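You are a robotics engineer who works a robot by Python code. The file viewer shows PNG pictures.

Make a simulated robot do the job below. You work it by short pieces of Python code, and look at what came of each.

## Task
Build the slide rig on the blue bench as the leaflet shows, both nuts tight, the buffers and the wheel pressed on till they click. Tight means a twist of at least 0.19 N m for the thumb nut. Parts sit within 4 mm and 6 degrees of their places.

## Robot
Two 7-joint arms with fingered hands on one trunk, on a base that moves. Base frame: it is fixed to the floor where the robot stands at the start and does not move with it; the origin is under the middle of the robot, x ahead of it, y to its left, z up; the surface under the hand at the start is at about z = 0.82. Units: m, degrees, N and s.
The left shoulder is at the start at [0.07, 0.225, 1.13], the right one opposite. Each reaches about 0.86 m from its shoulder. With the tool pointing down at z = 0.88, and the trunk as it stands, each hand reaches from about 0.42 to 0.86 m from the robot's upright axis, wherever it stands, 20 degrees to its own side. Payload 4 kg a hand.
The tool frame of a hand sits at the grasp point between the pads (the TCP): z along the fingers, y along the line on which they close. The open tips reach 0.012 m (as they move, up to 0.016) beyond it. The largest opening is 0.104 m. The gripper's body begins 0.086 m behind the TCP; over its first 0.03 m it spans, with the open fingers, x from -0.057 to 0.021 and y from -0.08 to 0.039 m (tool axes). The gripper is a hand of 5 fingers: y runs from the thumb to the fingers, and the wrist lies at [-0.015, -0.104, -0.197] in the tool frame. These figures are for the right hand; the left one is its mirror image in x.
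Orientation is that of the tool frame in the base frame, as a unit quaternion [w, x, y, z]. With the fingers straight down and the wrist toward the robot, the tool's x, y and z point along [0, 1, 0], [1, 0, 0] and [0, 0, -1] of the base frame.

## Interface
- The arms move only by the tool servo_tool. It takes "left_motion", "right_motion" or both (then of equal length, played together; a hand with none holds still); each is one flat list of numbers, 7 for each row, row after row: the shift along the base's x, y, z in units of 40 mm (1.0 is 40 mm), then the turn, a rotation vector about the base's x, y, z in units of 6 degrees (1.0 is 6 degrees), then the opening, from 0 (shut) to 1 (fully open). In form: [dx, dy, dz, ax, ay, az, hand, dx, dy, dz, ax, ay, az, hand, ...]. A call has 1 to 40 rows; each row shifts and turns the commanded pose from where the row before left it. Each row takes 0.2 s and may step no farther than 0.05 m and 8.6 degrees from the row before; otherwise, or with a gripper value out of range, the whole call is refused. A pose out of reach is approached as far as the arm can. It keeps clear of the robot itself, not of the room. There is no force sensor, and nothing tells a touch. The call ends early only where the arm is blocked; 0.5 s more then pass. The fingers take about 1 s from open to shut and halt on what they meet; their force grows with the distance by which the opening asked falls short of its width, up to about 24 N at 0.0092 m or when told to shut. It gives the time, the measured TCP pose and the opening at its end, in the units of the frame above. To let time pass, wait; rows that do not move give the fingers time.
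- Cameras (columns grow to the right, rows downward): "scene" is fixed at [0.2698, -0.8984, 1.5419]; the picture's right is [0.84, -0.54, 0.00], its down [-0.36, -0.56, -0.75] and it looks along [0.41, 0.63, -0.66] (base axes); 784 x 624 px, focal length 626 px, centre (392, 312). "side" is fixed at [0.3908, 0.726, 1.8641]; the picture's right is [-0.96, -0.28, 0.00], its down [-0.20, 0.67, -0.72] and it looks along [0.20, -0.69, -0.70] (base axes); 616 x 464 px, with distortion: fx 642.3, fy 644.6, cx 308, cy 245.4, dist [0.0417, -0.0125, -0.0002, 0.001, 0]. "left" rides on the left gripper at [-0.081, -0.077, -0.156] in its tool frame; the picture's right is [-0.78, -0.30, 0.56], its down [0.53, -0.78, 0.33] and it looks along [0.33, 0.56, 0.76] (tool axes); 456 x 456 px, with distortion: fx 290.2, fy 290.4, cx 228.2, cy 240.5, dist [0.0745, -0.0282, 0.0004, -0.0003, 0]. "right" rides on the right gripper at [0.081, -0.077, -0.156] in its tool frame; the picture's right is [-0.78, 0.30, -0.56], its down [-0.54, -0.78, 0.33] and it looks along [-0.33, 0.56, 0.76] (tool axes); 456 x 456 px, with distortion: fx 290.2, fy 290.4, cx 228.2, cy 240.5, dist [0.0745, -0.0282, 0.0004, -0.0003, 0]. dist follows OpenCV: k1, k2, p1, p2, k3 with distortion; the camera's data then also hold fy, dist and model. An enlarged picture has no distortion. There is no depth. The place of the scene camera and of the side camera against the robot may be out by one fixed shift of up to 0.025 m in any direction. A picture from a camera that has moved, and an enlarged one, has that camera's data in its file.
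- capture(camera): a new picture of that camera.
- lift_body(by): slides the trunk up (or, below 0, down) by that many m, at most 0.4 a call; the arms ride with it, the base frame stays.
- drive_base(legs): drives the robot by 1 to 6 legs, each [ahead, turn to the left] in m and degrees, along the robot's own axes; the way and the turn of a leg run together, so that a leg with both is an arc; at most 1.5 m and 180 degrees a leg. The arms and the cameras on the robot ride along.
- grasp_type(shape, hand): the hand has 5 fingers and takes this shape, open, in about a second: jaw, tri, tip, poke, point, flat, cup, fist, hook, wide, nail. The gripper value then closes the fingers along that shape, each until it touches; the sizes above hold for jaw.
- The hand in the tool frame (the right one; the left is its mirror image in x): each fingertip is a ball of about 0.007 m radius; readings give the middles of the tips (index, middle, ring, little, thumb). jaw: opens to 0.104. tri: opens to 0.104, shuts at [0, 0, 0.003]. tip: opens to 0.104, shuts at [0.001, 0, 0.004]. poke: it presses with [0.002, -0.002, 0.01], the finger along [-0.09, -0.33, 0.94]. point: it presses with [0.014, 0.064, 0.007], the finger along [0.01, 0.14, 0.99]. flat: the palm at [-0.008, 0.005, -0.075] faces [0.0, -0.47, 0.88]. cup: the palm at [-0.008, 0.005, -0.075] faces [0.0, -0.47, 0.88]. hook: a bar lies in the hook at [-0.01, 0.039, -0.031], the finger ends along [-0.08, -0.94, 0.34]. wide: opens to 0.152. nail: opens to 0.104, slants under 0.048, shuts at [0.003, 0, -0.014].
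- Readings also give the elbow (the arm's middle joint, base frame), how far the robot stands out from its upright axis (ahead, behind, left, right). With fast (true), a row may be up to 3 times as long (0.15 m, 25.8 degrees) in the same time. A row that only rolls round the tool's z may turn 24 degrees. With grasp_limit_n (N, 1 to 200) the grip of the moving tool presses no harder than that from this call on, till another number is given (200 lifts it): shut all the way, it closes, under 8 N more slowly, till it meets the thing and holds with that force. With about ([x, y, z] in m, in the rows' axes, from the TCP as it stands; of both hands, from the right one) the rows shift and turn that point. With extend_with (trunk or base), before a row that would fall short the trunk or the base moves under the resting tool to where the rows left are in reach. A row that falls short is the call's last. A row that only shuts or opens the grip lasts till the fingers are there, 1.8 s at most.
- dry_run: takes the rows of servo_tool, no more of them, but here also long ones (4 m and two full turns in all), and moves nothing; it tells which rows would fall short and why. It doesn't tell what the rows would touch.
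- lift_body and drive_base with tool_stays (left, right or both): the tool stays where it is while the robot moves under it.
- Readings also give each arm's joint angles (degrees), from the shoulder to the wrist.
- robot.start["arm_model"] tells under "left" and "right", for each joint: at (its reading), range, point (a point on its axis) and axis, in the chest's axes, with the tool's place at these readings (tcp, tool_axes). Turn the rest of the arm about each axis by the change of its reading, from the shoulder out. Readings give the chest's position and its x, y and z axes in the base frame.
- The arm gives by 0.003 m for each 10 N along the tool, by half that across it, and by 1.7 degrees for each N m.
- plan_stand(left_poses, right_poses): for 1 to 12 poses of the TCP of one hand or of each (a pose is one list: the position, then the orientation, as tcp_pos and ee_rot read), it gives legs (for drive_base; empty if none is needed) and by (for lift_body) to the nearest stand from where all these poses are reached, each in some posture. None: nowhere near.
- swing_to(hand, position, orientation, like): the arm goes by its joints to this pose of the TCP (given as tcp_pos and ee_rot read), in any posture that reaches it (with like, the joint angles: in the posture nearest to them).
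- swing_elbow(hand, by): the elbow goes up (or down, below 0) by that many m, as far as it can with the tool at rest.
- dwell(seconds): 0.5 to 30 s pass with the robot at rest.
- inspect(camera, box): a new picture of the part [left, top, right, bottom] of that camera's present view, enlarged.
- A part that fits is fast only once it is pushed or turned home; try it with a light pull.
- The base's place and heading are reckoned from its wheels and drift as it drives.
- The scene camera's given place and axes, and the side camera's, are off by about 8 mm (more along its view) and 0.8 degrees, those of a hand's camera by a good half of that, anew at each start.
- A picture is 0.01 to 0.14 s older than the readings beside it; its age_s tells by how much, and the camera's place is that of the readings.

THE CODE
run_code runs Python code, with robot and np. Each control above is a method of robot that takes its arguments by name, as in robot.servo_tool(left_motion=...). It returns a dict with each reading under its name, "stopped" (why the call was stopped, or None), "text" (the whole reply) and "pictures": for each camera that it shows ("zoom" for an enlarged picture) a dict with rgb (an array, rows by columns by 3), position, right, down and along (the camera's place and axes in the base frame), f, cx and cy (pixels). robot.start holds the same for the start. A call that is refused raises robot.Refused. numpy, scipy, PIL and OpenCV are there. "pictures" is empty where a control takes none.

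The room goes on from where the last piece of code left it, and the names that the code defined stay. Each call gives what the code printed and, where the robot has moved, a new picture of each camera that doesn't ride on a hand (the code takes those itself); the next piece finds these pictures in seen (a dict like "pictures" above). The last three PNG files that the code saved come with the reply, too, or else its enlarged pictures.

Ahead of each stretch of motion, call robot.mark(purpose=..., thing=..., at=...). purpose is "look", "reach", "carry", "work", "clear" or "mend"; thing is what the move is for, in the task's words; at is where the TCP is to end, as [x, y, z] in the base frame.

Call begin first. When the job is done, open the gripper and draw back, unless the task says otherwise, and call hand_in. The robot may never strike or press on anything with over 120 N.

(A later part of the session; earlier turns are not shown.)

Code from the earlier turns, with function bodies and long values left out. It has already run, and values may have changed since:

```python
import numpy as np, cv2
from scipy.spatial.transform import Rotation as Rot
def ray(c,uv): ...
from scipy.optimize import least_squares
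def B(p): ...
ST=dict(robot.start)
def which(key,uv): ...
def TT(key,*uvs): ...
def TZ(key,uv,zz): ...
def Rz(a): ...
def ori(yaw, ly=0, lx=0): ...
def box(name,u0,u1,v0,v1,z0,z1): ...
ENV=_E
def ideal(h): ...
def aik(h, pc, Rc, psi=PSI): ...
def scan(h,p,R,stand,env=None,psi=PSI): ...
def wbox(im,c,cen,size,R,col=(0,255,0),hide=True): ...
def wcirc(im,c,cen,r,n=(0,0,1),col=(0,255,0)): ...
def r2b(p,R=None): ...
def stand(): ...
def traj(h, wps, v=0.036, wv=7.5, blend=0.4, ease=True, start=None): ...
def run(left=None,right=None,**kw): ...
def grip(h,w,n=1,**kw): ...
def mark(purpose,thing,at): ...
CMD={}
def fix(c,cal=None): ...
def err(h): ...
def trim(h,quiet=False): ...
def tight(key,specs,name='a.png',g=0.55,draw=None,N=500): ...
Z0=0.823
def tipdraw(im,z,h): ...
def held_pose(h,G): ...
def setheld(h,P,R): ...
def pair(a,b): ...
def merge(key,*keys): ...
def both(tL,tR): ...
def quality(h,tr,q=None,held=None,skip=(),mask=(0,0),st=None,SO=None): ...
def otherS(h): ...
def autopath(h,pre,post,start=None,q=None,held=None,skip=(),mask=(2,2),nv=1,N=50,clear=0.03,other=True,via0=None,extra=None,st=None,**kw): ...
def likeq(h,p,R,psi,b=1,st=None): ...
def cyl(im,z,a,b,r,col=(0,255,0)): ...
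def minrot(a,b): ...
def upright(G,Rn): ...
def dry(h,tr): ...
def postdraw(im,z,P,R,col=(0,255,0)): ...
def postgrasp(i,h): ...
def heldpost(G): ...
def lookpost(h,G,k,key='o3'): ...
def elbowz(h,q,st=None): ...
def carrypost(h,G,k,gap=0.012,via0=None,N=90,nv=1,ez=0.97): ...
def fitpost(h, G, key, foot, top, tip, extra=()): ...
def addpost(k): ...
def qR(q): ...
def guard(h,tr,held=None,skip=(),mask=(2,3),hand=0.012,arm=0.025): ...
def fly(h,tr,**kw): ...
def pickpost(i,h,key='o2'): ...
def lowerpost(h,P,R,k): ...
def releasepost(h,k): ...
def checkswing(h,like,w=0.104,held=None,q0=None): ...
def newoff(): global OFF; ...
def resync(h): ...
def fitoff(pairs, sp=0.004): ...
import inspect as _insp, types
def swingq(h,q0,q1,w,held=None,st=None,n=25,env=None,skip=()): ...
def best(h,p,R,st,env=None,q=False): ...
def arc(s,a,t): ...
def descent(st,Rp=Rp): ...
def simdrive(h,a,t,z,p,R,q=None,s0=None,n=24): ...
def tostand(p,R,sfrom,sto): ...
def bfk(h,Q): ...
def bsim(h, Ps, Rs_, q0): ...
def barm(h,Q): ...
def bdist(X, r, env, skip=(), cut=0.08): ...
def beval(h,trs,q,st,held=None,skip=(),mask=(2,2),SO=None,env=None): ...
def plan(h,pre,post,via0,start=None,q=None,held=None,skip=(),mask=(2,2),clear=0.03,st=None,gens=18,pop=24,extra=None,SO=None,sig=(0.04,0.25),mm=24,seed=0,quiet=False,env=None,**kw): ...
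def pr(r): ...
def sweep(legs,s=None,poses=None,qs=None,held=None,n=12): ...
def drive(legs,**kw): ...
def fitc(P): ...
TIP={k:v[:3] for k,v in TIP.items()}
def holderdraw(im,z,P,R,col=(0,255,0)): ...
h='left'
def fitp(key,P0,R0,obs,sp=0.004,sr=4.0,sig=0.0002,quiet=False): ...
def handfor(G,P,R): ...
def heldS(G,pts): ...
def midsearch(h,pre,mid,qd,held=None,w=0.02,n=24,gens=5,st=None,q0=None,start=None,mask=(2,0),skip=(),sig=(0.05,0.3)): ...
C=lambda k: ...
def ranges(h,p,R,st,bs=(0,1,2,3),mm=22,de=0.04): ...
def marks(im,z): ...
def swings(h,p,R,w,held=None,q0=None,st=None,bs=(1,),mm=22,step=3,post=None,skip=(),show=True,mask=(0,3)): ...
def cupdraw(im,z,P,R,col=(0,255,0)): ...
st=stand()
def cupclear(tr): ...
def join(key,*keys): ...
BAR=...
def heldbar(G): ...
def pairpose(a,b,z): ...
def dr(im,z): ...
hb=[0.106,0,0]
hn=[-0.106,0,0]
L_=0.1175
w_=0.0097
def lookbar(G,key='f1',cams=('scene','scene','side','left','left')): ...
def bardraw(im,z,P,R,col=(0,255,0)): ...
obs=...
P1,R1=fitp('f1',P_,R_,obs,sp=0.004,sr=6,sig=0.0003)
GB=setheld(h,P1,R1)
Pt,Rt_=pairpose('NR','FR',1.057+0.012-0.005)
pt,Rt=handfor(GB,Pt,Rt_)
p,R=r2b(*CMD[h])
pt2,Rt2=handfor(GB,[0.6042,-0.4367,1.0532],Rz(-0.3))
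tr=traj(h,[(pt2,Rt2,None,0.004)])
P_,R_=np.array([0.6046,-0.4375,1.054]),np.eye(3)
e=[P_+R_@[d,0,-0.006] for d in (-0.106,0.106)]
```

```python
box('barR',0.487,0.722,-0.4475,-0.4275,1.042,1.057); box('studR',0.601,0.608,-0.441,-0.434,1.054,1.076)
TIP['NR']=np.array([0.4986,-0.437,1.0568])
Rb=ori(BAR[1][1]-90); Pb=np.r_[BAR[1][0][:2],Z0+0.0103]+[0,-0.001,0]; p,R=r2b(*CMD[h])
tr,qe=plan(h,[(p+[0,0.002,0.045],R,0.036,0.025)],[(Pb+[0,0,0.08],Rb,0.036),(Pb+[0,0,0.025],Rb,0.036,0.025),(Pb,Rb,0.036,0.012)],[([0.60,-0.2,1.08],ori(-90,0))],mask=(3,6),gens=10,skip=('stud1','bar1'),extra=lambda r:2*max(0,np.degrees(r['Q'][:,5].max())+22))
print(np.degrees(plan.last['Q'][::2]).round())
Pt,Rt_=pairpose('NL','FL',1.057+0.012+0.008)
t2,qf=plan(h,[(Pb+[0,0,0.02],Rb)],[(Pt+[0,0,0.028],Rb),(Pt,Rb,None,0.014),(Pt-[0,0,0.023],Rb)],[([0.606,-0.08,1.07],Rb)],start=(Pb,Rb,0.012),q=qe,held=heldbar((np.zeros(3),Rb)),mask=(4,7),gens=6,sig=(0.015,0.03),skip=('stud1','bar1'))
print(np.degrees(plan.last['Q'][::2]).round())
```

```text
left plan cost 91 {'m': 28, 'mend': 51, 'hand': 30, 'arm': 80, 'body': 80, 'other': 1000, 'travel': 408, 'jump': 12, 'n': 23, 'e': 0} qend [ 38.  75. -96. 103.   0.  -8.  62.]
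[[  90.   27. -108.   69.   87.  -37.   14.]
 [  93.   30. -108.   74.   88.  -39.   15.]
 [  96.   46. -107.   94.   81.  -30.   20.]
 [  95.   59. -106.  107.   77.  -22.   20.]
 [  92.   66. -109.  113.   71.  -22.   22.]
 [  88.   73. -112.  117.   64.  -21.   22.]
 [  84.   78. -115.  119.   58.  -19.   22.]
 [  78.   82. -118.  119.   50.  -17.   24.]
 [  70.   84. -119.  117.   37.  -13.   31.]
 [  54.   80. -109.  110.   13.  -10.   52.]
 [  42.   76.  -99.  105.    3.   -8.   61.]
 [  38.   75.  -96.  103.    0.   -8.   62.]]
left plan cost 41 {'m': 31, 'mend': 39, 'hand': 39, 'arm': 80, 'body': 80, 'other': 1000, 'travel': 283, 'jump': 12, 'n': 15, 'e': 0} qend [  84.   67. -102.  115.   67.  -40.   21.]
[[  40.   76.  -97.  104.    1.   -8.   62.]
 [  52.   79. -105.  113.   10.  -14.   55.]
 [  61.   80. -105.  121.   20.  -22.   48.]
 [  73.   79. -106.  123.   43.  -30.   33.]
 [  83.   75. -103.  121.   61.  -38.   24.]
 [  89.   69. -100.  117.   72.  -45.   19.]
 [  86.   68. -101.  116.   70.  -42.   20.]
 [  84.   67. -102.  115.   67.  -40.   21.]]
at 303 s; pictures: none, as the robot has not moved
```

```python
mark('reach','cross bar',Pb); dry(h,tr); run(left=tr); err(h)
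def dr(im,z): bardraw(im,z,BAR[1][0],Rz(BAR[1][1])); tipdraw(im,z,'left')
tight('f1',[('left',Pb,0.04),('scene',Pb,0.04),('side',Pb,0.04)],N=500,g=0.6,draw=dr)
```

```text
left t=308.0 tcp [ 0.6056 -0.0352  0.8342] err mm [-0.8  2.4  0.9] deg [ 0.    0.   -0.11] w 0.0358 q [35.6, 74.8, -93.2, 102.9, 3.4, -7.8, 58.5] el [0.643 0.265 1.271]
left reading-cmd (bench axes) [[-0.7, 2.4, 0.9], [-0.1, 1.3, -0.3], [0.3, 1.1, -1.1]] mean [-0.2  1.6 -0.2]
at 308 s; pictures: scene, side, a.png
```

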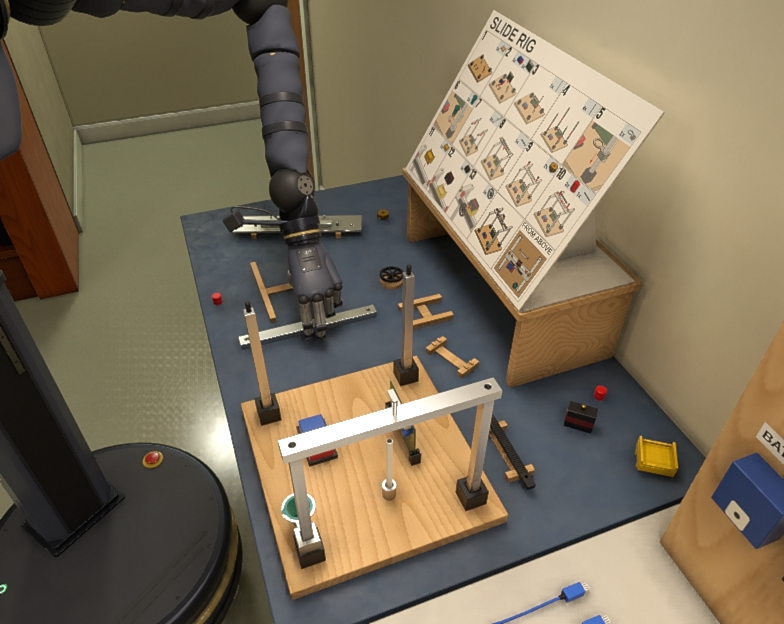

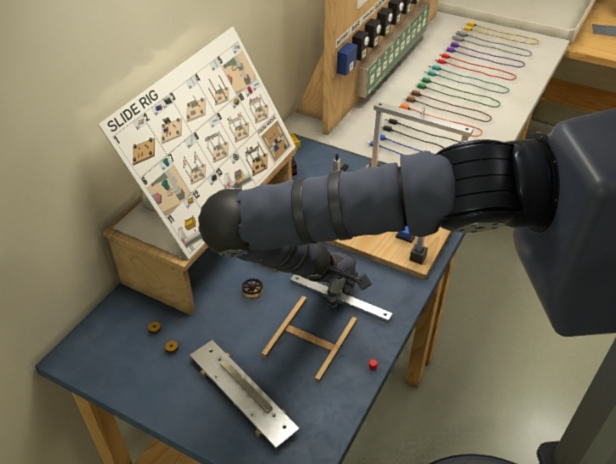

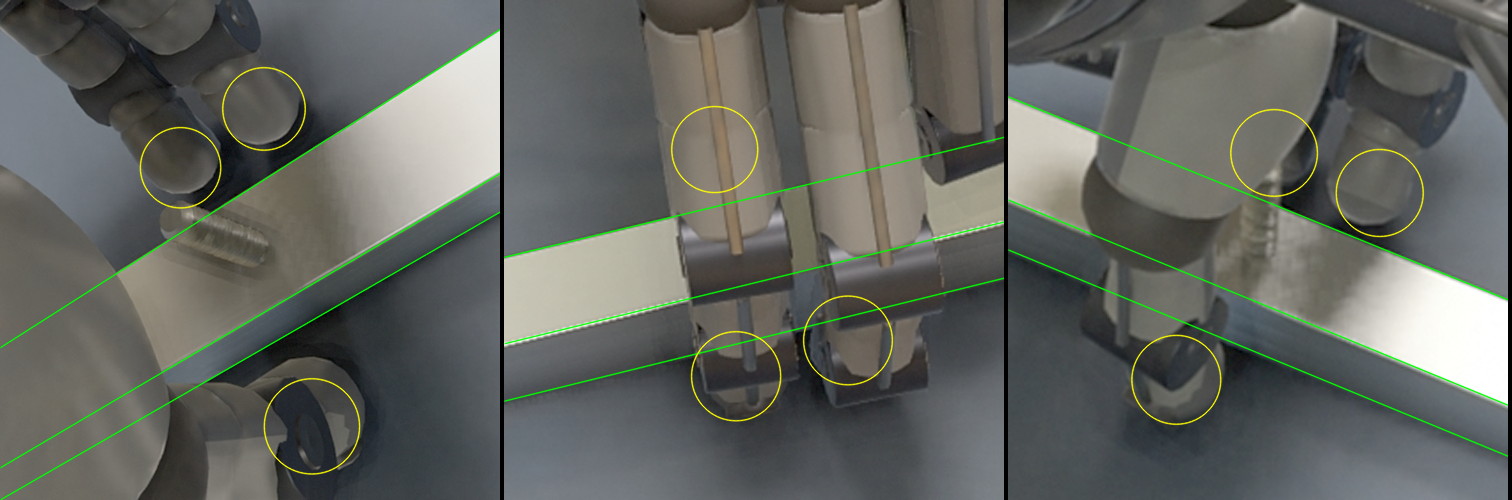

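```python
grip(h,0,grasp_limit_n=16); print(ST['left_fingertips'])
GB=setheld(h,BAR[1][0]+[0,-0.001,0],Rz(BAR[1][1])); ENV.pop('bar1',None); ENV.pop('stud1',None)
pt,Rt=handfor(GB,Pt,Rt_); p,R=r2b(*CMD[h]); mark('carry','cross bar',pt+[0,0,-0.023])
run(left=traj(h,[(p+[0,0,0.02],R,None,0.01)])); print(ST['left_fingertips']); assert ST['left_grip_width']>0.011
tr,qe=plan(h,[],[(pt+[0,0,0.028],Rt),(pt,Rt,None,0.014)],[([0.606,-0.08,1.07],R)],held=heldbar(GB),mask=(2,5),gens=6,sig=(0.015,0.03))
assert plan.last['hand']>0.025 and plan.last['arm']>0.04
dry(h,tr); run(left=tr); trim(h); print(ST['left_fingertips'])
P_,R_=lookbar(GB)
```

```text
left t=309.9 tcp [ 0.6059 -0.0354  0.8341] err mm [-0.5  2.2  0.8] deg [ 0.01 -0.11  0.  ] w 0.0151 q [35.4, 74.8, -93.0, 102.9, 3.3, -7.9, 58.5] el [0.643 0.265 1.271]
[[-0.0098, 0.014, 0.0046], [0.008, 0.0144, 0.0047], [0.0253, -0.0074, -0.0611], [0.0362, -0.0079, -0.0671], [0.0004, -0.0147, 0.0025]]
left t=311.2 tcp [ 0.6076 -0.037   0.8531] err mm [ 1.2  0.6 -0.2] deg [ 0.01 -0.11  0.  ] w 0.0150 q [41.7, 77.4, -98.2, 106.4, 8.1, -8.9, 55.1] el [0.643 0.269 1.286]
[[-0.0098, 0.014, 0.0046], [0.008, 0.0144, 0.0047], [0.025, -0.004, -0.0655], [0.0375, -0.0059, -0.0715], [0.0004, -0.0147, 0.0025]]
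left plan cost 39 {'m': 25, 'mend': 38, 'hand': 30, 'arm': 80, 'body': 80, 'other': 1000, 'travel': 274, 'jump': 8, 'n': 14, 'e': 0} qend [ 80.  68. -94. 116.  69. -44.  20.]
left t=314.4 tcp [ 0.605  -0.2128  1.0762] err mm [-0.1  0.9  0.9] deg [-0.23 -0.03  0.16] w 0.0144 q [82.0, 68.2, -96.4, 115.8, 68.8, -43.1, 20.4] el [0.674 0.19  1.334]
left reading-cmd [ 0.4  0.5 -0. ] [-0.23 -0.02  0.16]
[[-0.0098, 0.014, 0.0046], [0.008, 0.0144, 0.0047], [0.025, -0.004, -0.0655], [0.0375, -0.0059, -0.0715], [0.0004, -0.0147, 0.0025]]
at 314 s; pictures: scene, side, a.png
```

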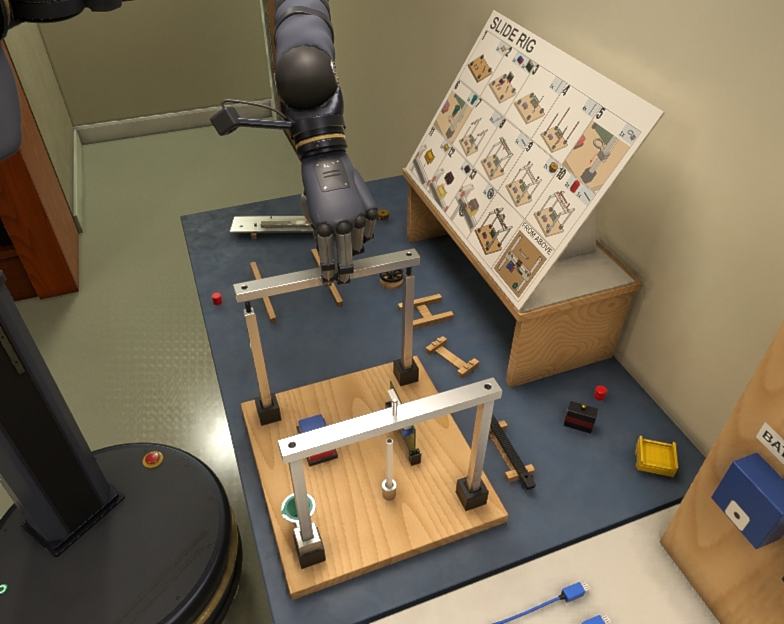

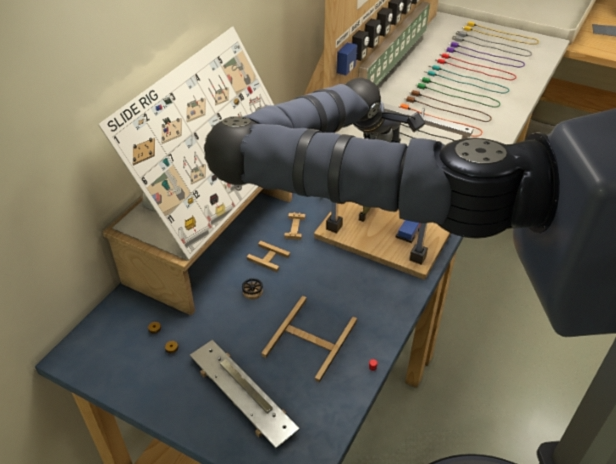

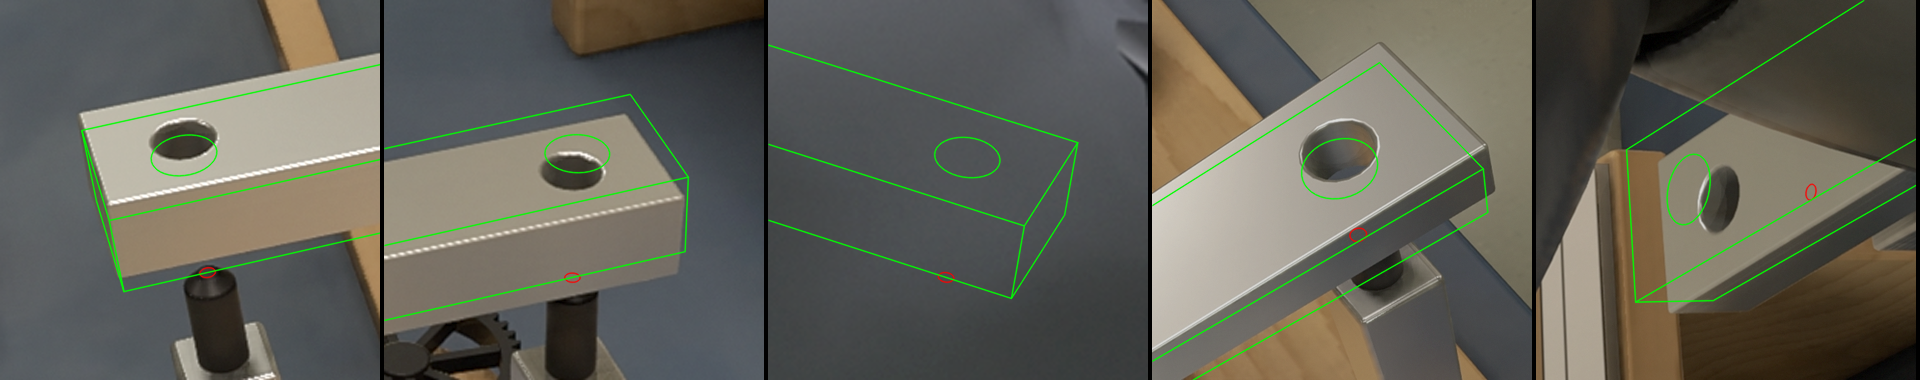

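```python
def fitp(key,P0,R0,obs,sp=0.004,sr=4.0,sig=0.0002,quiet=False,sc=0.0012):
    L=[]
    for o in obs:
        n={'p':2,'l':3,'c':4,'y':4,'k':2}[o[0]]
        for uv in o[n:]:
            z,u=which(key,uv); cf=fix(z); L.append((o[0],o[1:n],B(cf['position']),B(cf['position']+ray(cf,u))-B(cf['position']),{'left':6,'right':9}.get(z['cam'])))
    def f(x):
        P=P0+x[:3]; R=Rot.from_rotvec(x[3:6]).as_matrix()@R0; r=[]
        for t,a,c,d,k in L:
            if k: c=c+x[k:k+3]
            d=d/np.linalg.norm(d)
            if t=='k': r+=list(np.cross(np.array(a[0])-c,d)); continue
            c=R.T@(c-P); d=R.T@d
            if t=='p': e=np.cross(np.array(a[0])-c,d); r+=list(e)
            elif t=='l': n=np.cross(np.array(a[1],float)-a[0],d); r.append((np.array(a[0])-c)@n/np.linalg.norm(n))
            elif t=='y': n=np.cross(np.array(a[1],float),d); r.append(abs((np.array(a[0])-c)@n/np.linalg.norm(n))-a[2])
            else:
                n=np.array(a[1],float); X=c+d*((np.array(a[0])-c)@n)/(d@n)-a[0]; rr=np.linalg.norm(X); tg=np.cross(n,X/rr); m=np.cross(tg,d); m/=np.linalg.norm(m); r.append((rr-a[2])*abs(m@X/rr))
        return np.r_[np.array(r)/sig,x[:3]/sp,x[3:6]/np.radians(sr),x[6:9]/sc,x[9:]/(2*sc)]
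    s=least_squares(f,np.zeros(12),x_scale=[0.001]*3+[0.02]*3+[0.001]*6); sd=np.sqrt(np.diag(np.linalg.inv(s.jac.T@s.jac)))
    P=P0+s.x[:3]; R=Rot.from_rotvec(s.x[3:6]).as_matrix()@R0; fitp.cam=s.x[6:]
    if not quiet: print('fit',P.round(4),'d mm',(s.x[:3]*1000).round(1),'deg',np.degrees(s.x[3:6]).round(1),'sd',(sd[:3]*1000).round(1),np.degrees(sd[3:6]).round(1),'cams',(s.x[6:]*1000).round(1),'\n  res',(s.fun[:-12]*sig*1000).round(1))
    return P,R
w_=0.0099; L_=0.1178; NLt=np.r_[TIP['NL'][:2],1.0416]
obs=[('p',hn,(184,139),(1339,150)),('p',hb,(573,171),(1718,199)),('p',[-L_,w_,0],(80,113),(1486,147)),('p',[-L_,-w_,0],(108,203),(1380,42)),('p',[L_,w_,0],(626,115),(1668,311)),('p',[L_,-w_,0],(684,197),(1659,163)),('p',[L_,-w_,-0.012],(679,272)),('p',[-L_,-w_,-0.012],(120,277)),('k',NLt+[0.0058,0.0058,0],(1365,321)),('k',NLt+[-0.0058,0.0058,0],(1441,275))]
P1,R1=fitp('f1',P_,R_,obs,sp=0.004,sr=6,sig=0.0003); print([(P1+R1@np.array(x)).round(4) for x in (hn,hb)],TIP['NL'],TIP['FL'])
```

```text
fit [ 0.6055 -0.2126  1.076 ] d mm [ 0.4  1.  -1. ] deg [0.4 1.9 0.6] sd [0.1 0.2 0.2] [0.8 0.1 0.1] cams [ 1.2  0.5 -0.4  0.   0.   0. ] 
  res [ 0.1  0.   0.1 -0.1  0.1 -0.   0.1 -0.1 -0.  -0.1 -0.2 -0.  -0.1 -0.1 -0.1 -0.1 -0.2  0.1  0.2 -0.  -0.   0.1 -0.1  0.  -0.2  0.1  0.  -0.2 -0.  -0.2  0.1  0.1  0.2  0.2  0.1  0.2 -0.   0.1  0.1
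 -0.1  0.  -0.   0.2  0.2 -0.1 -0.2  0.1 -0. ]
[array([ 0.4996, -0.2135,  1.0794]), array([ 0.7115, -0.2117,  1.0725])] [ 0.4992 -0.2135  1.057 ] [ 0.7108 -0.2139  1.0571]
at 314 s; pictures: none, as the robot has not moved
```

```python
GB=setheld(h,P1,R1)
Pt,Rt_=pairpose('NL','FL',1.057+0.012+0.003); pt,Rt=handfor(GB,Pt,Rt_)
tr=[(pt+[0,0,0.003],Rt,0),(pt+[0,0,0.001],Rt,0)]+traj(h,[(pt+[0,0,-0.0186],Rt,None,0.0035)],start=(pt+[0,0,0.001],Rt,0)); dry(h,tr); run(left=tr); err(h); print(ST['left_fingertips'])
P_,R_=lookbar(GB)
```

```text
left t=316.6 tcp [ 0.6041 -0.2145  1.0534] err mm [-0.5  0.2  0.7] deg [-0.09  0.2  -0.21] w 0.0149 q [81.2, 67.1, -99.6, 115.3, 63.4, -40.3, 22.7] el [0.674 0.184 1.328]
left reading-cmd (bench axes) [[-0.5, 0.2, 0.7], [-0.5, -0.4, 0.7], [0.6, 0.4, -0.5]] mean [-0.1  0.1  0.3]
[[-0.0098, 0.014, 0.0046], [0.0103, 0.0135, 0.0043], [0.0252, -0.0042, -0.0659], [0.0375, -0.0059, -0.0715], [0.0008, -0.0161, 0.0032]]
at 317 s; pictures: scene, side, a.png
```

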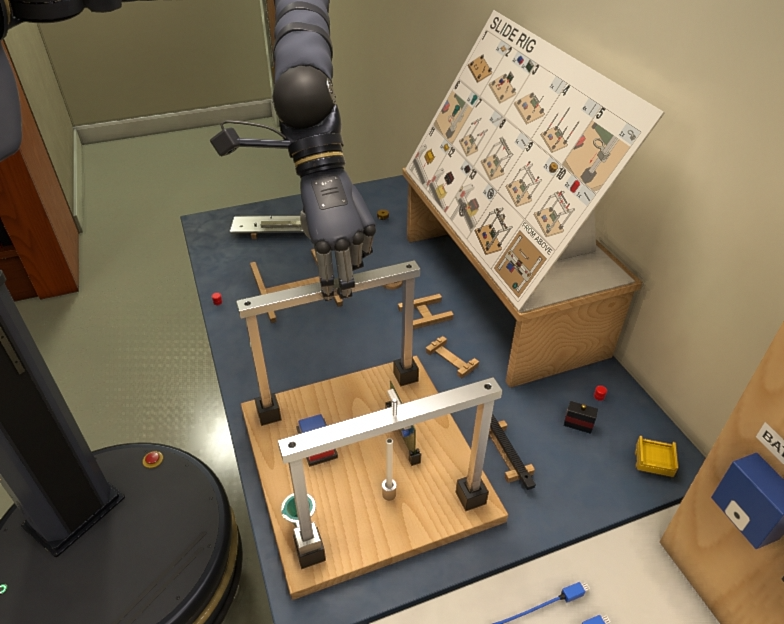

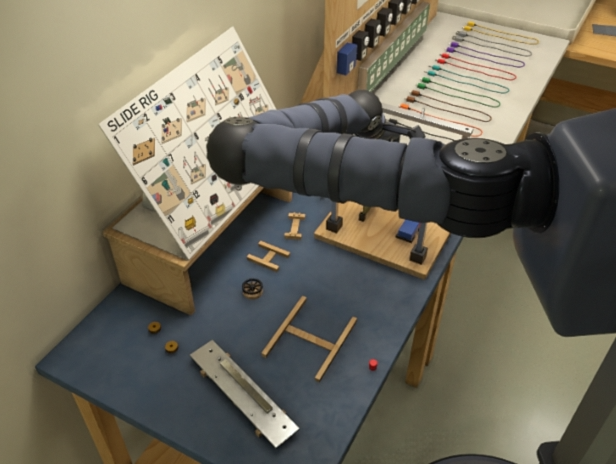

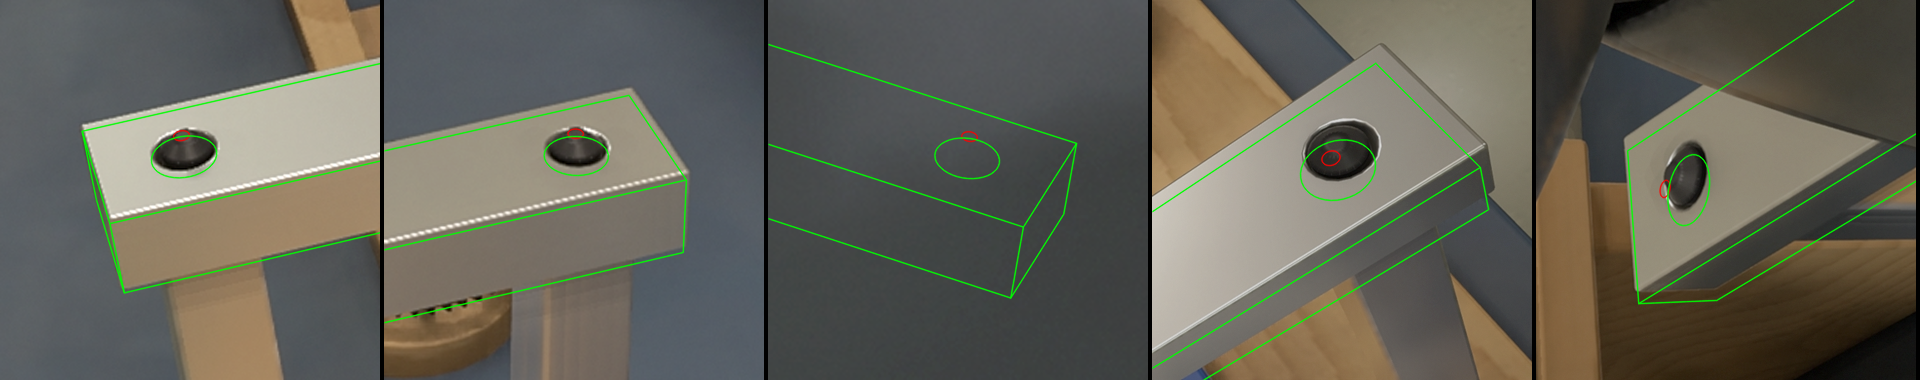

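```python
mark('clear','cross bar',pt+[0,0,0.04]); grip(h,0.036)
box('barL',0.487,0.722,-0.2237,-0.2037,1.042,1.057); box('studL',0.601,0.608,-0.217,-0.210,1.054,1.076)
hn_,hf_=C('deck_hn'),C('deck_hf'); print(hn_,hf_); dd=(hf_-hn_)/np.linalg.norm(hf_-hn_)
tight('dk',[(c,P,0.048) for P in (hn_+0.022*dd,hf_-0.022*dd) for c in ('scene','side')],N=480,g=0.8)
tight('dk2',[('side',(hn_+hf_)/2,0.15)],N=1100,g=0.8,name='b.png')
```

```text
left t=318.3 tcp [ 0.6039 -0.2145  1.0533] err mm [-0.7  0.2  0.6] deg [-0.09  0.2  -0.21] w 0.0346 q [81.2, 67.0, -99.6, 115.2, 63.4, -40.3, 22.7] el [0.674 0.184 1.328]
[0.5543 0.2919 0.8392] [0.7656 0.2172 0.8393]
at 318 s; pictures: scene, side, a.png, b.png
```

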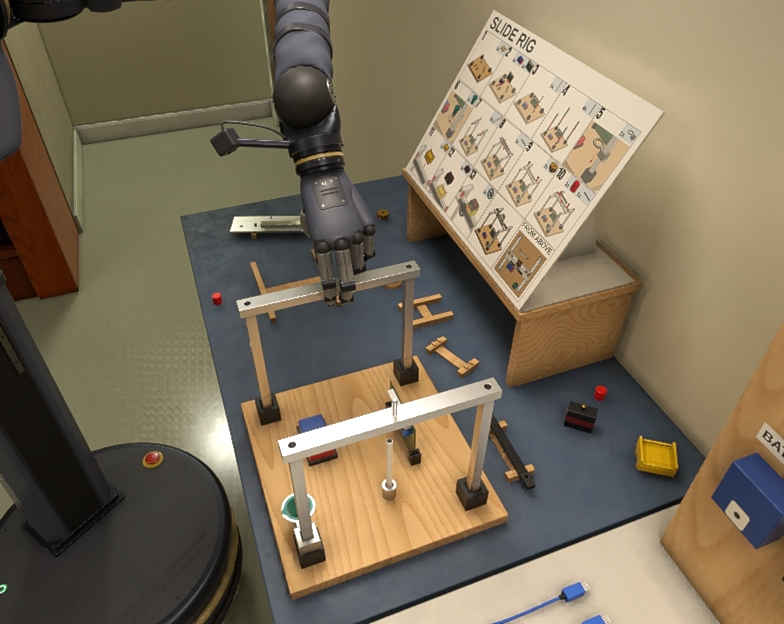

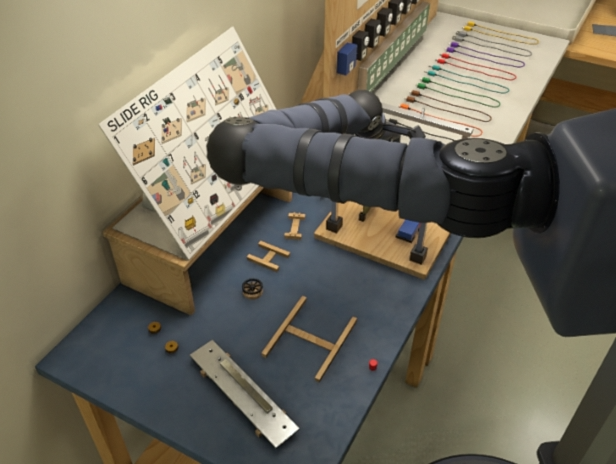

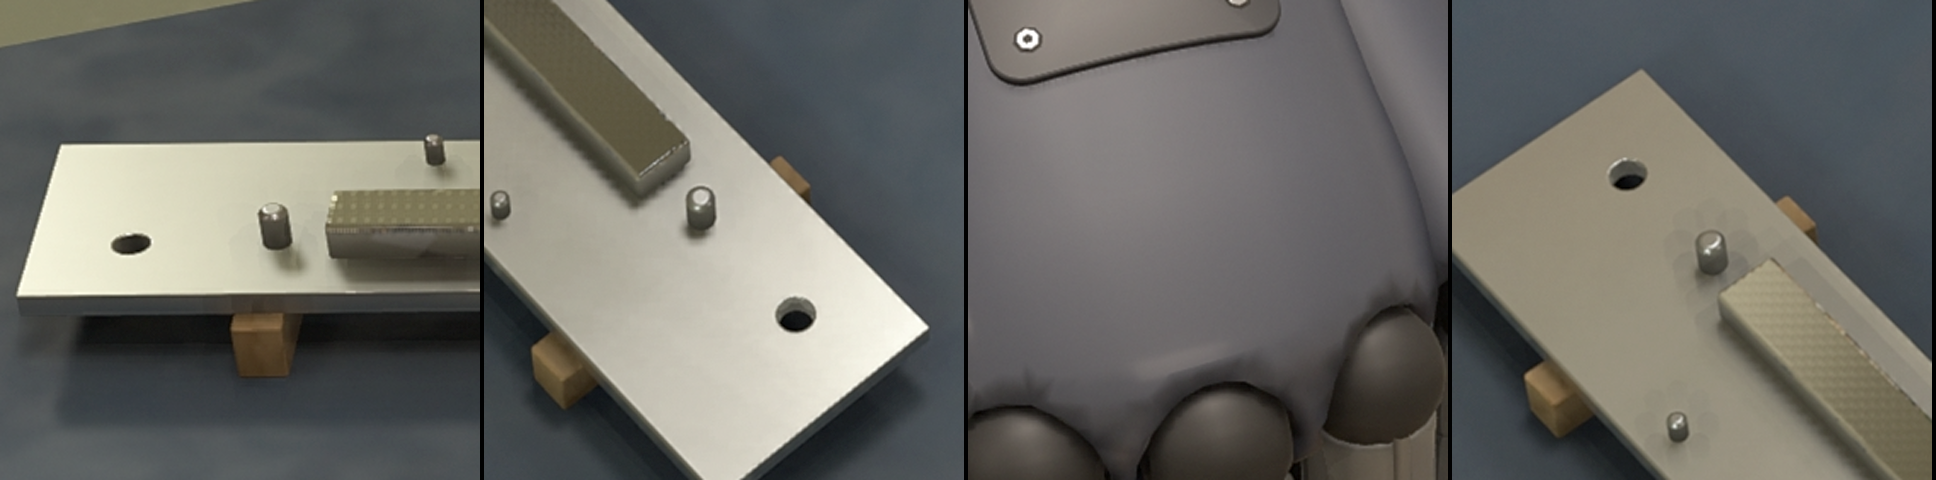

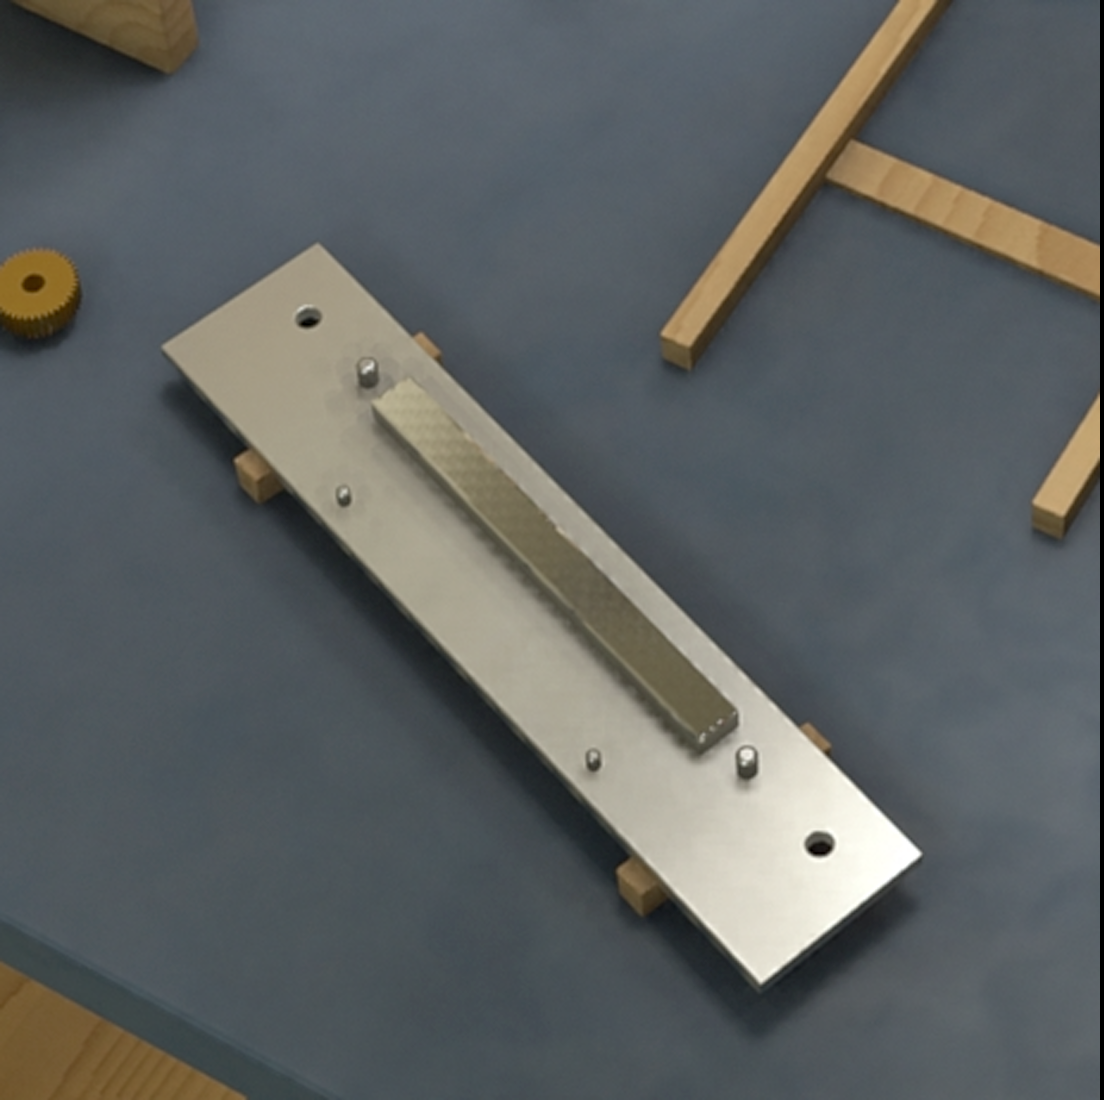

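```python
zt=0.8392
hn_=TT('dk',(131,243),(796,314))[:3]; hf_=TZ('dk',(1627,174),zt); print(hn_,hf_)
ex=(hn_-hf_); ex[2]=0; Lh=np.linalg.norm(ex); ex/=Lh
# deck frame = its final frame: y along the rail (final +v), x toward the narrow side (final +u); origin between the holes on the top face
ey=-ex; exx=np.cross(ey,[0,0,1]); DK=(hn_+hf_)/2; RD=np.array([exx,ey,[0,0,1]]).T; print(Lh,RD.round(3),np.degrees(np.arctan2(RD[1,0],RD[0,0])))
loc=lambda P:(RD.T@(np.array(P[:3])-DK)*1000).round(1)
print('bufpin',loc(TT('dk',(273,209),(701,194))),'rackpin',loc(TT('dk',(434,140),(501,197))))
print('corners',loc(TT('dk',(19,296),(928,327))),loc(TZ('dk',(62,145),zt)),loc(TZ('dk',(1642,70),zt)),loc(TZ('dk2',(162,348),zt)),'bottom',loc(TT('dk',(22,315),(920,341))))
print('rail',loc(TT('dk',(327,229),(689,143))),loc(TT('dk',(332,191),(640,177))))
zb=TT('dk',(273,209),(701,194))[2]; zr=TT('dk',(434,140),(501,197))[2]; print(loc(TZ('dk',(1711,237),zb)),loc(TZ('dk',(1677,418),zr)))
Pd=DK+RD@[-0.0085,0,0]; yd=np.degrees(np.arctan2(RD[1,0],RD[0,0]))
for y,yp in ((yd,0),(yd+180,180)):
    print(round(y),ranges(h,Pd,ori(y),st,mm=18)); print('  up',ranges(h,Pd+[0,-0.1,0.2],ori(y),st,mm=18)); print('  place',ranges(h,[0.596,-0.3256,1.07],ori(yp),st,mm=18))
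```

```text
[0.5544 0.2917 0.8392] [0.7659 0.2172 0.8392]
0.22416884526739306 [[-0.332  0.943  0.   ]
 [-0.943 -0.332  0.   ]
 [ 0.    -0.     1.   ]] -109.4012104339922
bufpin [  0.4 -82.8   7.9] rackpin [-28.7 -55.    4.9]
corners [  17.6 -131.4   -0.5] [ -36.  -131.6   -0. ] [ 17.6 131.2  -0. ] [-36.9 131.2  -0. ] bottom [  16.5 -131.2   -5.4]
rail [  6.4 -71.7   6.9] [ -6.1 -71.9   7.9]
[ 0.5 83.2  7.9] [-28.7  55.1   4.9]
-109 none
  up none
  place none
71 none
  up 
  place none
at 318 s; pictures: none, as the robot has not moved
```

```python
print(st,stand(),h); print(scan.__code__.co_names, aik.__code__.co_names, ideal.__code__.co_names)
print(ranges('left',Pd,ori(yd),stand(),mm=18))
```

```text
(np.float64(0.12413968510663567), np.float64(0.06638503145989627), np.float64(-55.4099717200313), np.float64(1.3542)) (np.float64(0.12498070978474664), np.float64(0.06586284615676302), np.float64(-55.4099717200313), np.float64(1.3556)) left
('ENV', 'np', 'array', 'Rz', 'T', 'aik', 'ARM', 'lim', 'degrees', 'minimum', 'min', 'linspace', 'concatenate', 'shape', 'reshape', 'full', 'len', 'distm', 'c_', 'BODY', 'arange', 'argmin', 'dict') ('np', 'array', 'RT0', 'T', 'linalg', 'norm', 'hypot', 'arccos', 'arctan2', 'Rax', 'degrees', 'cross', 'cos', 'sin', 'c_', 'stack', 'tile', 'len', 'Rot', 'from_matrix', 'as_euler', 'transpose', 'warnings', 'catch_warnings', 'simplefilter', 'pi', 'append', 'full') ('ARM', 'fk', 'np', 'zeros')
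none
at 318 s; pictures: none, as the robot has not moved
```

```python
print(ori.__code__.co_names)
RDK=RD.copy(); RD=np.array([[0.,1,0],[1,0,0],[0,0,-1]]); print(ori(0).round(2),ori(-90,10).round(2))
def allnames(c):
    s=set(c.co_names)
    for k in c.co_consts:
        if hasattr(k,'co_names'): s|=allnames(k)
    return s
used={}
for k,v in list(globals().items()):
    if isinstance(v,types.FunctionType) and v.__globals__ is globals():
        for n in allnames(v.__code__):
            if n in globals() and not callable(globals()[n]) and not isinstance(globals()[n],types.ModuleType): used.setdefault(n,[]).append(k)
print({k:v[:3] for k,v in used.items()})
for y,yp in ((yd,0),(yd+180,180)):
    print(round(y),ranges(h,Pd,ori(y),st,mm=18)); print('  up',ranges(h,Pd+[0,-0.1,0.2],ori(y),st,mm=18)); print('  place',ranges(h,[0.596,-0.3256,1.07],ori(yp),st,mm=18))
```

```text
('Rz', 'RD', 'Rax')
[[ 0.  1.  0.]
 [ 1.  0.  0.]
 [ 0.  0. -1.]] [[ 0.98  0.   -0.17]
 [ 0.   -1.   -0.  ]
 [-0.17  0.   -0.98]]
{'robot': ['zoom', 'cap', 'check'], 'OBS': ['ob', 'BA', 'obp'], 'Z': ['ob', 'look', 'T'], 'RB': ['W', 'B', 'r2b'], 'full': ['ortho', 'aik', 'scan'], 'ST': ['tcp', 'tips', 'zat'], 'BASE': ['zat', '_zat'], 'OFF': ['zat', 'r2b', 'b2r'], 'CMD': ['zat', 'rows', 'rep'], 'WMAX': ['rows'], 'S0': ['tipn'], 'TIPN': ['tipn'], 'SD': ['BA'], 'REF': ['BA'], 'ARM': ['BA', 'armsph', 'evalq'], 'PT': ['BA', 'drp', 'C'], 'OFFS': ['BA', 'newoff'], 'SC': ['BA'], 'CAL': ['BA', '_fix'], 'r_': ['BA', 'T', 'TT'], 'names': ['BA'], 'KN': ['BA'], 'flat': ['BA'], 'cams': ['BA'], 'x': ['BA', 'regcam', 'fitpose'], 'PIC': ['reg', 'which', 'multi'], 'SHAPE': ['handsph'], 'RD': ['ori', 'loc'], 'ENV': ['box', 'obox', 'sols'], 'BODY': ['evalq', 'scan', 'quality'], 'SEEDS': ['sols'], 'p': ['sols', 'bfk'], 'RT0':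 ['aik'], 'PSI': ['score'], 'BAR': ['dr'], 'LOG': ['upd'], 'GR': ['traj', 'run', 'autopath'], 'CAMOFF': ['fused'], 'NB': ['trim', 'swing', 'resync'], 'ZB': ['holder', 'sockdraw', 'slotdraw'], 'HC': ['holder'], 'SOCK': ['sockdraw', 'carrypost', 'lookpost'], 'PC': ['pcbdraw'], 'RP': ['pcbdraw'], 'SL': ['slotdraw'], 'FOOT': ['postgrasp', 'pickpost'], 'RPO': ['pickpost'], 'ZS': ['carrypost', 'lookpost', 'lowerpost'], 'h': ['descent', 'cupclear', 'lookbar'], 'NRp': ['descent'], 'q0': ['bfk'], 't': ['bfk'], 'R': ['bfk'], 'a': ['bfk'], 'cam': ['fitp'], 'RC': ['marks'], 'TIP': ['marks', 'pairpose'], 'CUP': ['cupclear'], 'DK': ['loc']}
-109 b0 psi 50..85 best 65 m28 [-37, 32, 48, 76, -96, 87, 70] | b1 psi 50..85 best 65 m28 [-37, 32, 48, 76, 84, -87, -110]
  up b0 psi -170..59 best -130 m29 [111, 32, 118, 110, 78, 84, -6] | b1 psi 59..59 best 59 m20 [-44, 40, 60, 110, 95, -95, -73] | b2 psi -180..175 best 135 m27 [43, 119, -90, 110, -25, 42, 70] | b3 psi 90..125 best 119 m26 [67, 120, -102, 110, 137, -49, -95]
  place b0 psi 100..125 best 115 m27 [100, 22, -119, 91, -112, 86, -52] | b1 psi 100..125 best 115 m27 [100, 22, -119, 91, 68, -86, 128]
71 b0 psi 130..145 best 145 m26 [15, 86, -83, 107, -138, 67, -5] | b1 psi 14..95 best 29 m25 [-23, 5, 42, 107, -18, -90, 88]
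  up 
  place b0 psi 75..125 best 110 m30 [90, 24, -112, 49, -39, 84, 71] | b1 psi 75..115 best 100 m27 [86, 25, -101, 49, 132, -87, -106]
at 318 s; pictures: none, as the robot has not moved
```

```python
Rd=ori(yd); Pd=np.r_[(DK+RDK@[-0.0094,0,0])[:2],0.8383]
def helddeck(G): return heldS(G,[[x,y,0,0.008] for x in (-0.029,-0.009,0.010) for y in np.linspace(-0.124,0.124,9)])
GD=(RDK.T@(Pd-DK),RDK.T@Rd); HD=helddeck(GD)
DT=np.array([0.6047,-0.3256,1.0582]); pt,Rt=handfor(GD,DT+[0,0,0.032],np.eye(3))
p,R=r2b(*CMD[h]); q0=np.radians(ST[h+'_joint angles'])
t0_=traj(h,[(p+[0,0.002,0.05],R,0.036,0.025)]); q1=beval(h,[t0_],q0,st)[0]['Q'][-1]
for ph,Rh_ in [(Pd+[0,0,0.09],Rd),(Pd+[0.02,-0.03,0.13],ori(yd+10,0,10))]:
    o=swings(h,ph,Rh_,0.07,q0=q1,post=[(Pd+[0,0,0.03],Rd),(Pd,Rd)],skip=('deck',),step=1,mm=20); print()
s=scan(h,Pd,Rd,st); qp=s['q'][np.argmin(abs(s['psi']-65)),1]
for mid,Rm in [([0.68,0.0,1.10],ori(-60)),([0.67,-0.1,1.12],ori(-45)),([0.70,0.05,1.05],ori(-70))]:
    print(mid,ranges(h,mid,Rm,st,(1,)))
    t1,qe=plan(h,[(Pd+[0,0,0.025],Rd)],[(mid,Rm)],[([0.68,0.18,0.97],ori(-85))],start=(Pd,Rd,0.05),q=qp,held=HD,mask=(3,0),gens=6,skip=('deck',),sig=(0.03,0.05))
    s=scan(h,np.array(mid),Rm,st)
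    for psi in (110,125,140):
        q=s['q'][np.argmin(abs(s['psi']-psi)),1]; t2=traj(h,[(pt+[0,0,0.025],Rt),(pt,Rt)],start=(np.array(mid),Rm,0.05)); r=beval(h,[t2],q,st,HD,('deck',),(0,3))[0]; print('   ',psi,np.degrees(q).round(),round(elbowz(h,q)-elbowz(h,qe),3),end=' '); pr(r)
```

```text
65 1 [-44, 33, 57, 90, 89, -93, -100] m 21 {'hand': -13, 'arm': 141, 'body': 167, 'hb': 221, 'dev': 91, 'sink': 10, 'L': 605} ('post m 26 hand 66 arm 80', [-37, 32, 48, 75, 85, -86, -110])

59 1 [-42, 33, 62, 89, 98, -93, -91] m 22 {'hand': -11, 'arm': 139, 'body': 167, 'hb': 221, 'dev': 74, 'sink': 9, 'L': 569} ('post m 24 hand 57 arm 80', [-38, 32, 47, 75, 86, -85, -110])
65 1 [-46, 34, 60, 89, 102, -89, -91] m 20 {'hand': -14, 'arm': 140, 'body': 172, 'hb': 221, 'dev': 76, 'sink': 12, 'L': 565} ('post m 21 hand 57 arm 80', [-40, 34, 45, 75, 89, -82, -110])

[0.68, 0.0, 1.1] 
left plan cost 45 {'m': 22, 'mend': 22, 'hand': 37, 'arm': 80, 'body': 80, 'other': 1000, 'travel': 250, 'jump': 13, 'n': 13, 'e': 0} qend [-18.  41.  39. 132.  57. -90.   1.]
    110 [-128.   70.  106.  132.   65.  -34.   33.] 0.297 {'m': -58, 'mend': -46, 'hand': 22, 'arm': 80, 'body': 80, 'other': 1000, 'travel': 343, 'jump': 13, 'n': 13, 'e': 0} [-112.  155.  109.   92.   35. -113.  107.]
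    125 [-158.   64.  127.  132.   58.  -22.   48.] 0.362 {'m': -88, 'mend': -58, 'hand': 22, 'arm': 80, 'body': 80, 'other': 1000, 'travel': 397, 'jump': 18, 'n': 13, 'e': 0} [-124.  160.  126.   92.   17. -119.   93.]
    140 [-177.   55.  137.  132.   28.  -12.   84.] 0.415 {'m': -180, 'mend': -180, 'hand': 22, 'arm': 80, 'body': 80, 'other': 1000, 'travel': 419, 'jump': 18, 'n': 13, 'e': 0} [-246.   14.  223.   92.   83.  -72.  131.]
[0.67, -0.1, 1.12] 
left plan cost 63 {'m': 22, 'mend': 23, 'hand': 30, 'arm': 80, 'body': 80, 'other': 1000, 'travel': 418, 'jump': 13, 'n': 17, 'e': 0} qend [  6.  54.   4. 131.  42. -92.  39.]
    110 [ 156.   75. -172.  131.   52.  -53.   75.] 0.263 {'m': -6, 'mend': 14, 'hand': 33, 'arm': 80, 'body': 80, 'other': 1000, 'travel': 291, 'jump': 13, 'n': 10, 'e': 0} [ 111.   16. -133.   92.   80.  -75.  130.]
    125 [159.  61. 179. 131.  49. -42.  87.] 0.328 {'m': -75, 'mend': -75, 'hand': 33, 'arm': 80, 'body': 80, 'other': 1000, 'travel': 284, 'jump': 11, 'n': 10, 'e': 0} [114.  13. 222.  92.  83. -72. 131.]
    140 [157.  48. 173. 131.  41. -32. 104.] 0.382 {'m': -67, 'mend': -67, 'hand': 33, 'arm': 80, 'body': 80, 'other': 1000, 'travel': 269, 'jump': 9, 'n': 10, 'e': 0} [119.   8. 214.  92.  90. -64. 131.]
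[0.7, 0.05, 1.05] b1 psi -115..65 best -115 m22 [100, 7, 118, 122, -62, -91, -148]
left plan cost 32 {'m': 27, 'mend': 30, 'hand': 37, 'arm': 80, 'body': 80, 'other': 1000, 'travel': 189, 'jump': 10, 'n': 12, 'e': 0} qend [-25.  35.  47. 122.  65. -85. -24.]
    110 [-107.   67.   80.  122.   87.  -28.   -8.] 0.272 {'m': -37, 'mend': -31, 'hand': 0, 'arm': 80, 'body': 80, 'other': 1000, 'travel': 423, 'jump': 21, 'n': 15, 'e': 0} [ -97.  153.   87.   92.   52. -103.  118.]
    125 [-140.   67.  103.  122.   93.  -14.   -8.] 0.331 {'m': -66, 'mend': -46, 'hand': 0, 'arm': 80, 'body': 80, 'other': 1000, 'travel': 457, 'jump': 24, 'n': 15, 'e': 0} [-112.  155.  109.   92.   35. -113.  107.]
    140 [-168.   62.  120.  122.  157.   -2.  -65.] 0.381 {'m': -170, 'mend': -170, 'hand': 0, 'arm': 80, 'body': 80, 'other': 1000, 'travel': 486, 'jump': 14, 'n': 15, 'e': 0} [-236.   -2.  202.   92.  282.   52.  -50.]
at 318 s; pictures: none, as the robot has not moved
```

```python
print(ST['trunk travel left (down, up)'])
for z in (1.355,1.40,1.44):
    s_=st[:3]+(z,); print(z,'place',ranges(h,pt,Rt,s_,(1,),mm=20),'| pick',ranges(h,Pd,Rd,s_,(1,),mm=20),'| nutB',ranges(h,[0.904,0.221,0.835],ori(-20),s_,(1,),mm=20))
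    s=scan(h,Pd,Rd,s_); qp=s['q'][np.argmin(abs(s['psi']-70)),1]
    t1,qe=plan(h,[(Pd+[0,0,0.025],Rd)],[(pt+[0,0,0.025],Rt),(pt,Rt),(pt-[0,0,0.032],Rt)],[([0.69,0.1,1.04],ori(-75)),([0.65,-0.15,1.12],ori(-40))],start=(Pd,Rd,0.05),q=qp,held=HD,mask=(3,6),gens=14,skip=('deck',),sig=(0.03,0.15),st=s_,extra=lambda r:0)
    print(np.degrees(plan.last['Q'][::3]).round(), 'tilt',max(np.degrees(np.arccos(-t[1][2,2])) for t in t1).round())
```

```text
[-0.85, 0.09]
1.355 place b1 psi 105..119 best 115 m28 [102, 23, -119, 92, 69, -87, 127] | pick b1 psi 55..80 best 65 m28 [-37, 32, 48, 75, 84, -87, -110] | nutB b1 psi -85..160 best 29 m55 [-4, 34, 50, 58, 42, -49, -29]
left plan cost 241 {'m': -2, 'mend': 3, 'hand': 32, 'arm': 79, 'body': 47, 'other': 1000, 'travel': 675, 'jump': 14, 'n': 25, 'e': 0} qend [  36.   -2.  -22.   90.  -27. -112.   63.]
[[ -40.   34.   46.   76.   88.  -84. -109.]
 [ -42.   28.   52.   96.   88.  -79.  -86.]
 [ -40.   22.   53.  116.   77.  -68.  -54.]
 [ -28.   24.   46.  123.   64.  -68.  -24.]
 [ -11.   27.   36.  119.   55.  -70.   -2.]
 [   5.   23.   22.  119.   35.  -75.   21.]
 [  22.   13.   -5.  118.   -4.  -99.   44.]
 [  39.   -1.  -21.   96.  -25. -117.   57.]
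 [  36.   -2.  -22.   90.  -27. -112.   63.]] tilt 30.0
1.4 place b1 psi 100..119 best 110 m27 [93, 23, -115, 90, 62, -88, 128] | pick b1 psi 45..105 best 70 m32 [-34, 34, 41, 66, 87, -80, -116] | nutB b1 psi -75..170 best -45 m43 [29, 27, 102, 46, 1, -53, -72]
left plan cost 206 {'m': 2, 'mend': 8, 'hand': 38, 'arm': 80, 'body': 50, 'other': 1000, 'travel': 626, 'jump': 13, 'n': 25, 'e': 0} qend [  33.    0.  -25.   87.  -24. -107.   69.]
[[ -34.   34.   41.   67.   87.  -81. -116.]
 [ -37.   32.   43.   84.   88.  -81.  -92.]
 [ -34.   31.   41.   98.   86.  -79.  -64.]
 [ -26.   30.   38.  107.   79.  -73.  -34.]
 [ -14.   29.   31.  114.   63.  -69.   -2.]
 [   2.   25.   20.  116.   38.  -74.   28.]
 [  19.   16.   -5.  116.    1.  -96.   51.]
 [  35.    2.  -23.   94.  -22. -113.   63.]
 [  33.    0.  -25.   87.  -24. -107.   69.]] tilt 30.0
1.44 place b1 psi 95..119 best 110 m30 [89, 22, -116, 87, 59, -85, 129] | pick b1 psi 35..125 best 70 m37 [-28, 34, 36, 55, 87, -78, -123] | nutB b1 psi -180..175 best -59 m26 [29, 35, 117, 28, -7, -42, -81]
left plan cost 177 {'m': 7, 'mend': 13, 'hand': 38, 'arm': 80, 'body': 50, 'other': 1000, 'travel': 625, 'jump': 14, 'n': 25, 'e': 0} qend [  31.    1.  -27.   83.  -22. -102.   73.]
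[[ -29.   34.   36.   56.   87.  -78. -122.]
 [ -34.   33.   38.   78.   85.  -78.  -94.]
 [ -32.   34.   36.   94.   81.  -77.  -59.]
 [ -24.   35.   33.  102.   75.  -77.  -28.]
 [ -12.   32.   28.  106.   65.  -73.    0.]
 [   1.   27.   19.  110.   44.  -73.   30.]
 [  16.   18.   -6.  113.    5.  -92.   54.]
 [  32.    3.  -25.   92.  -20. -108.   68.]
 [  31.    1.  -27.   83.  -22. -102.   73.]] tilt 33.0
at 318 s; pictures: none, as the robot has not moved
```

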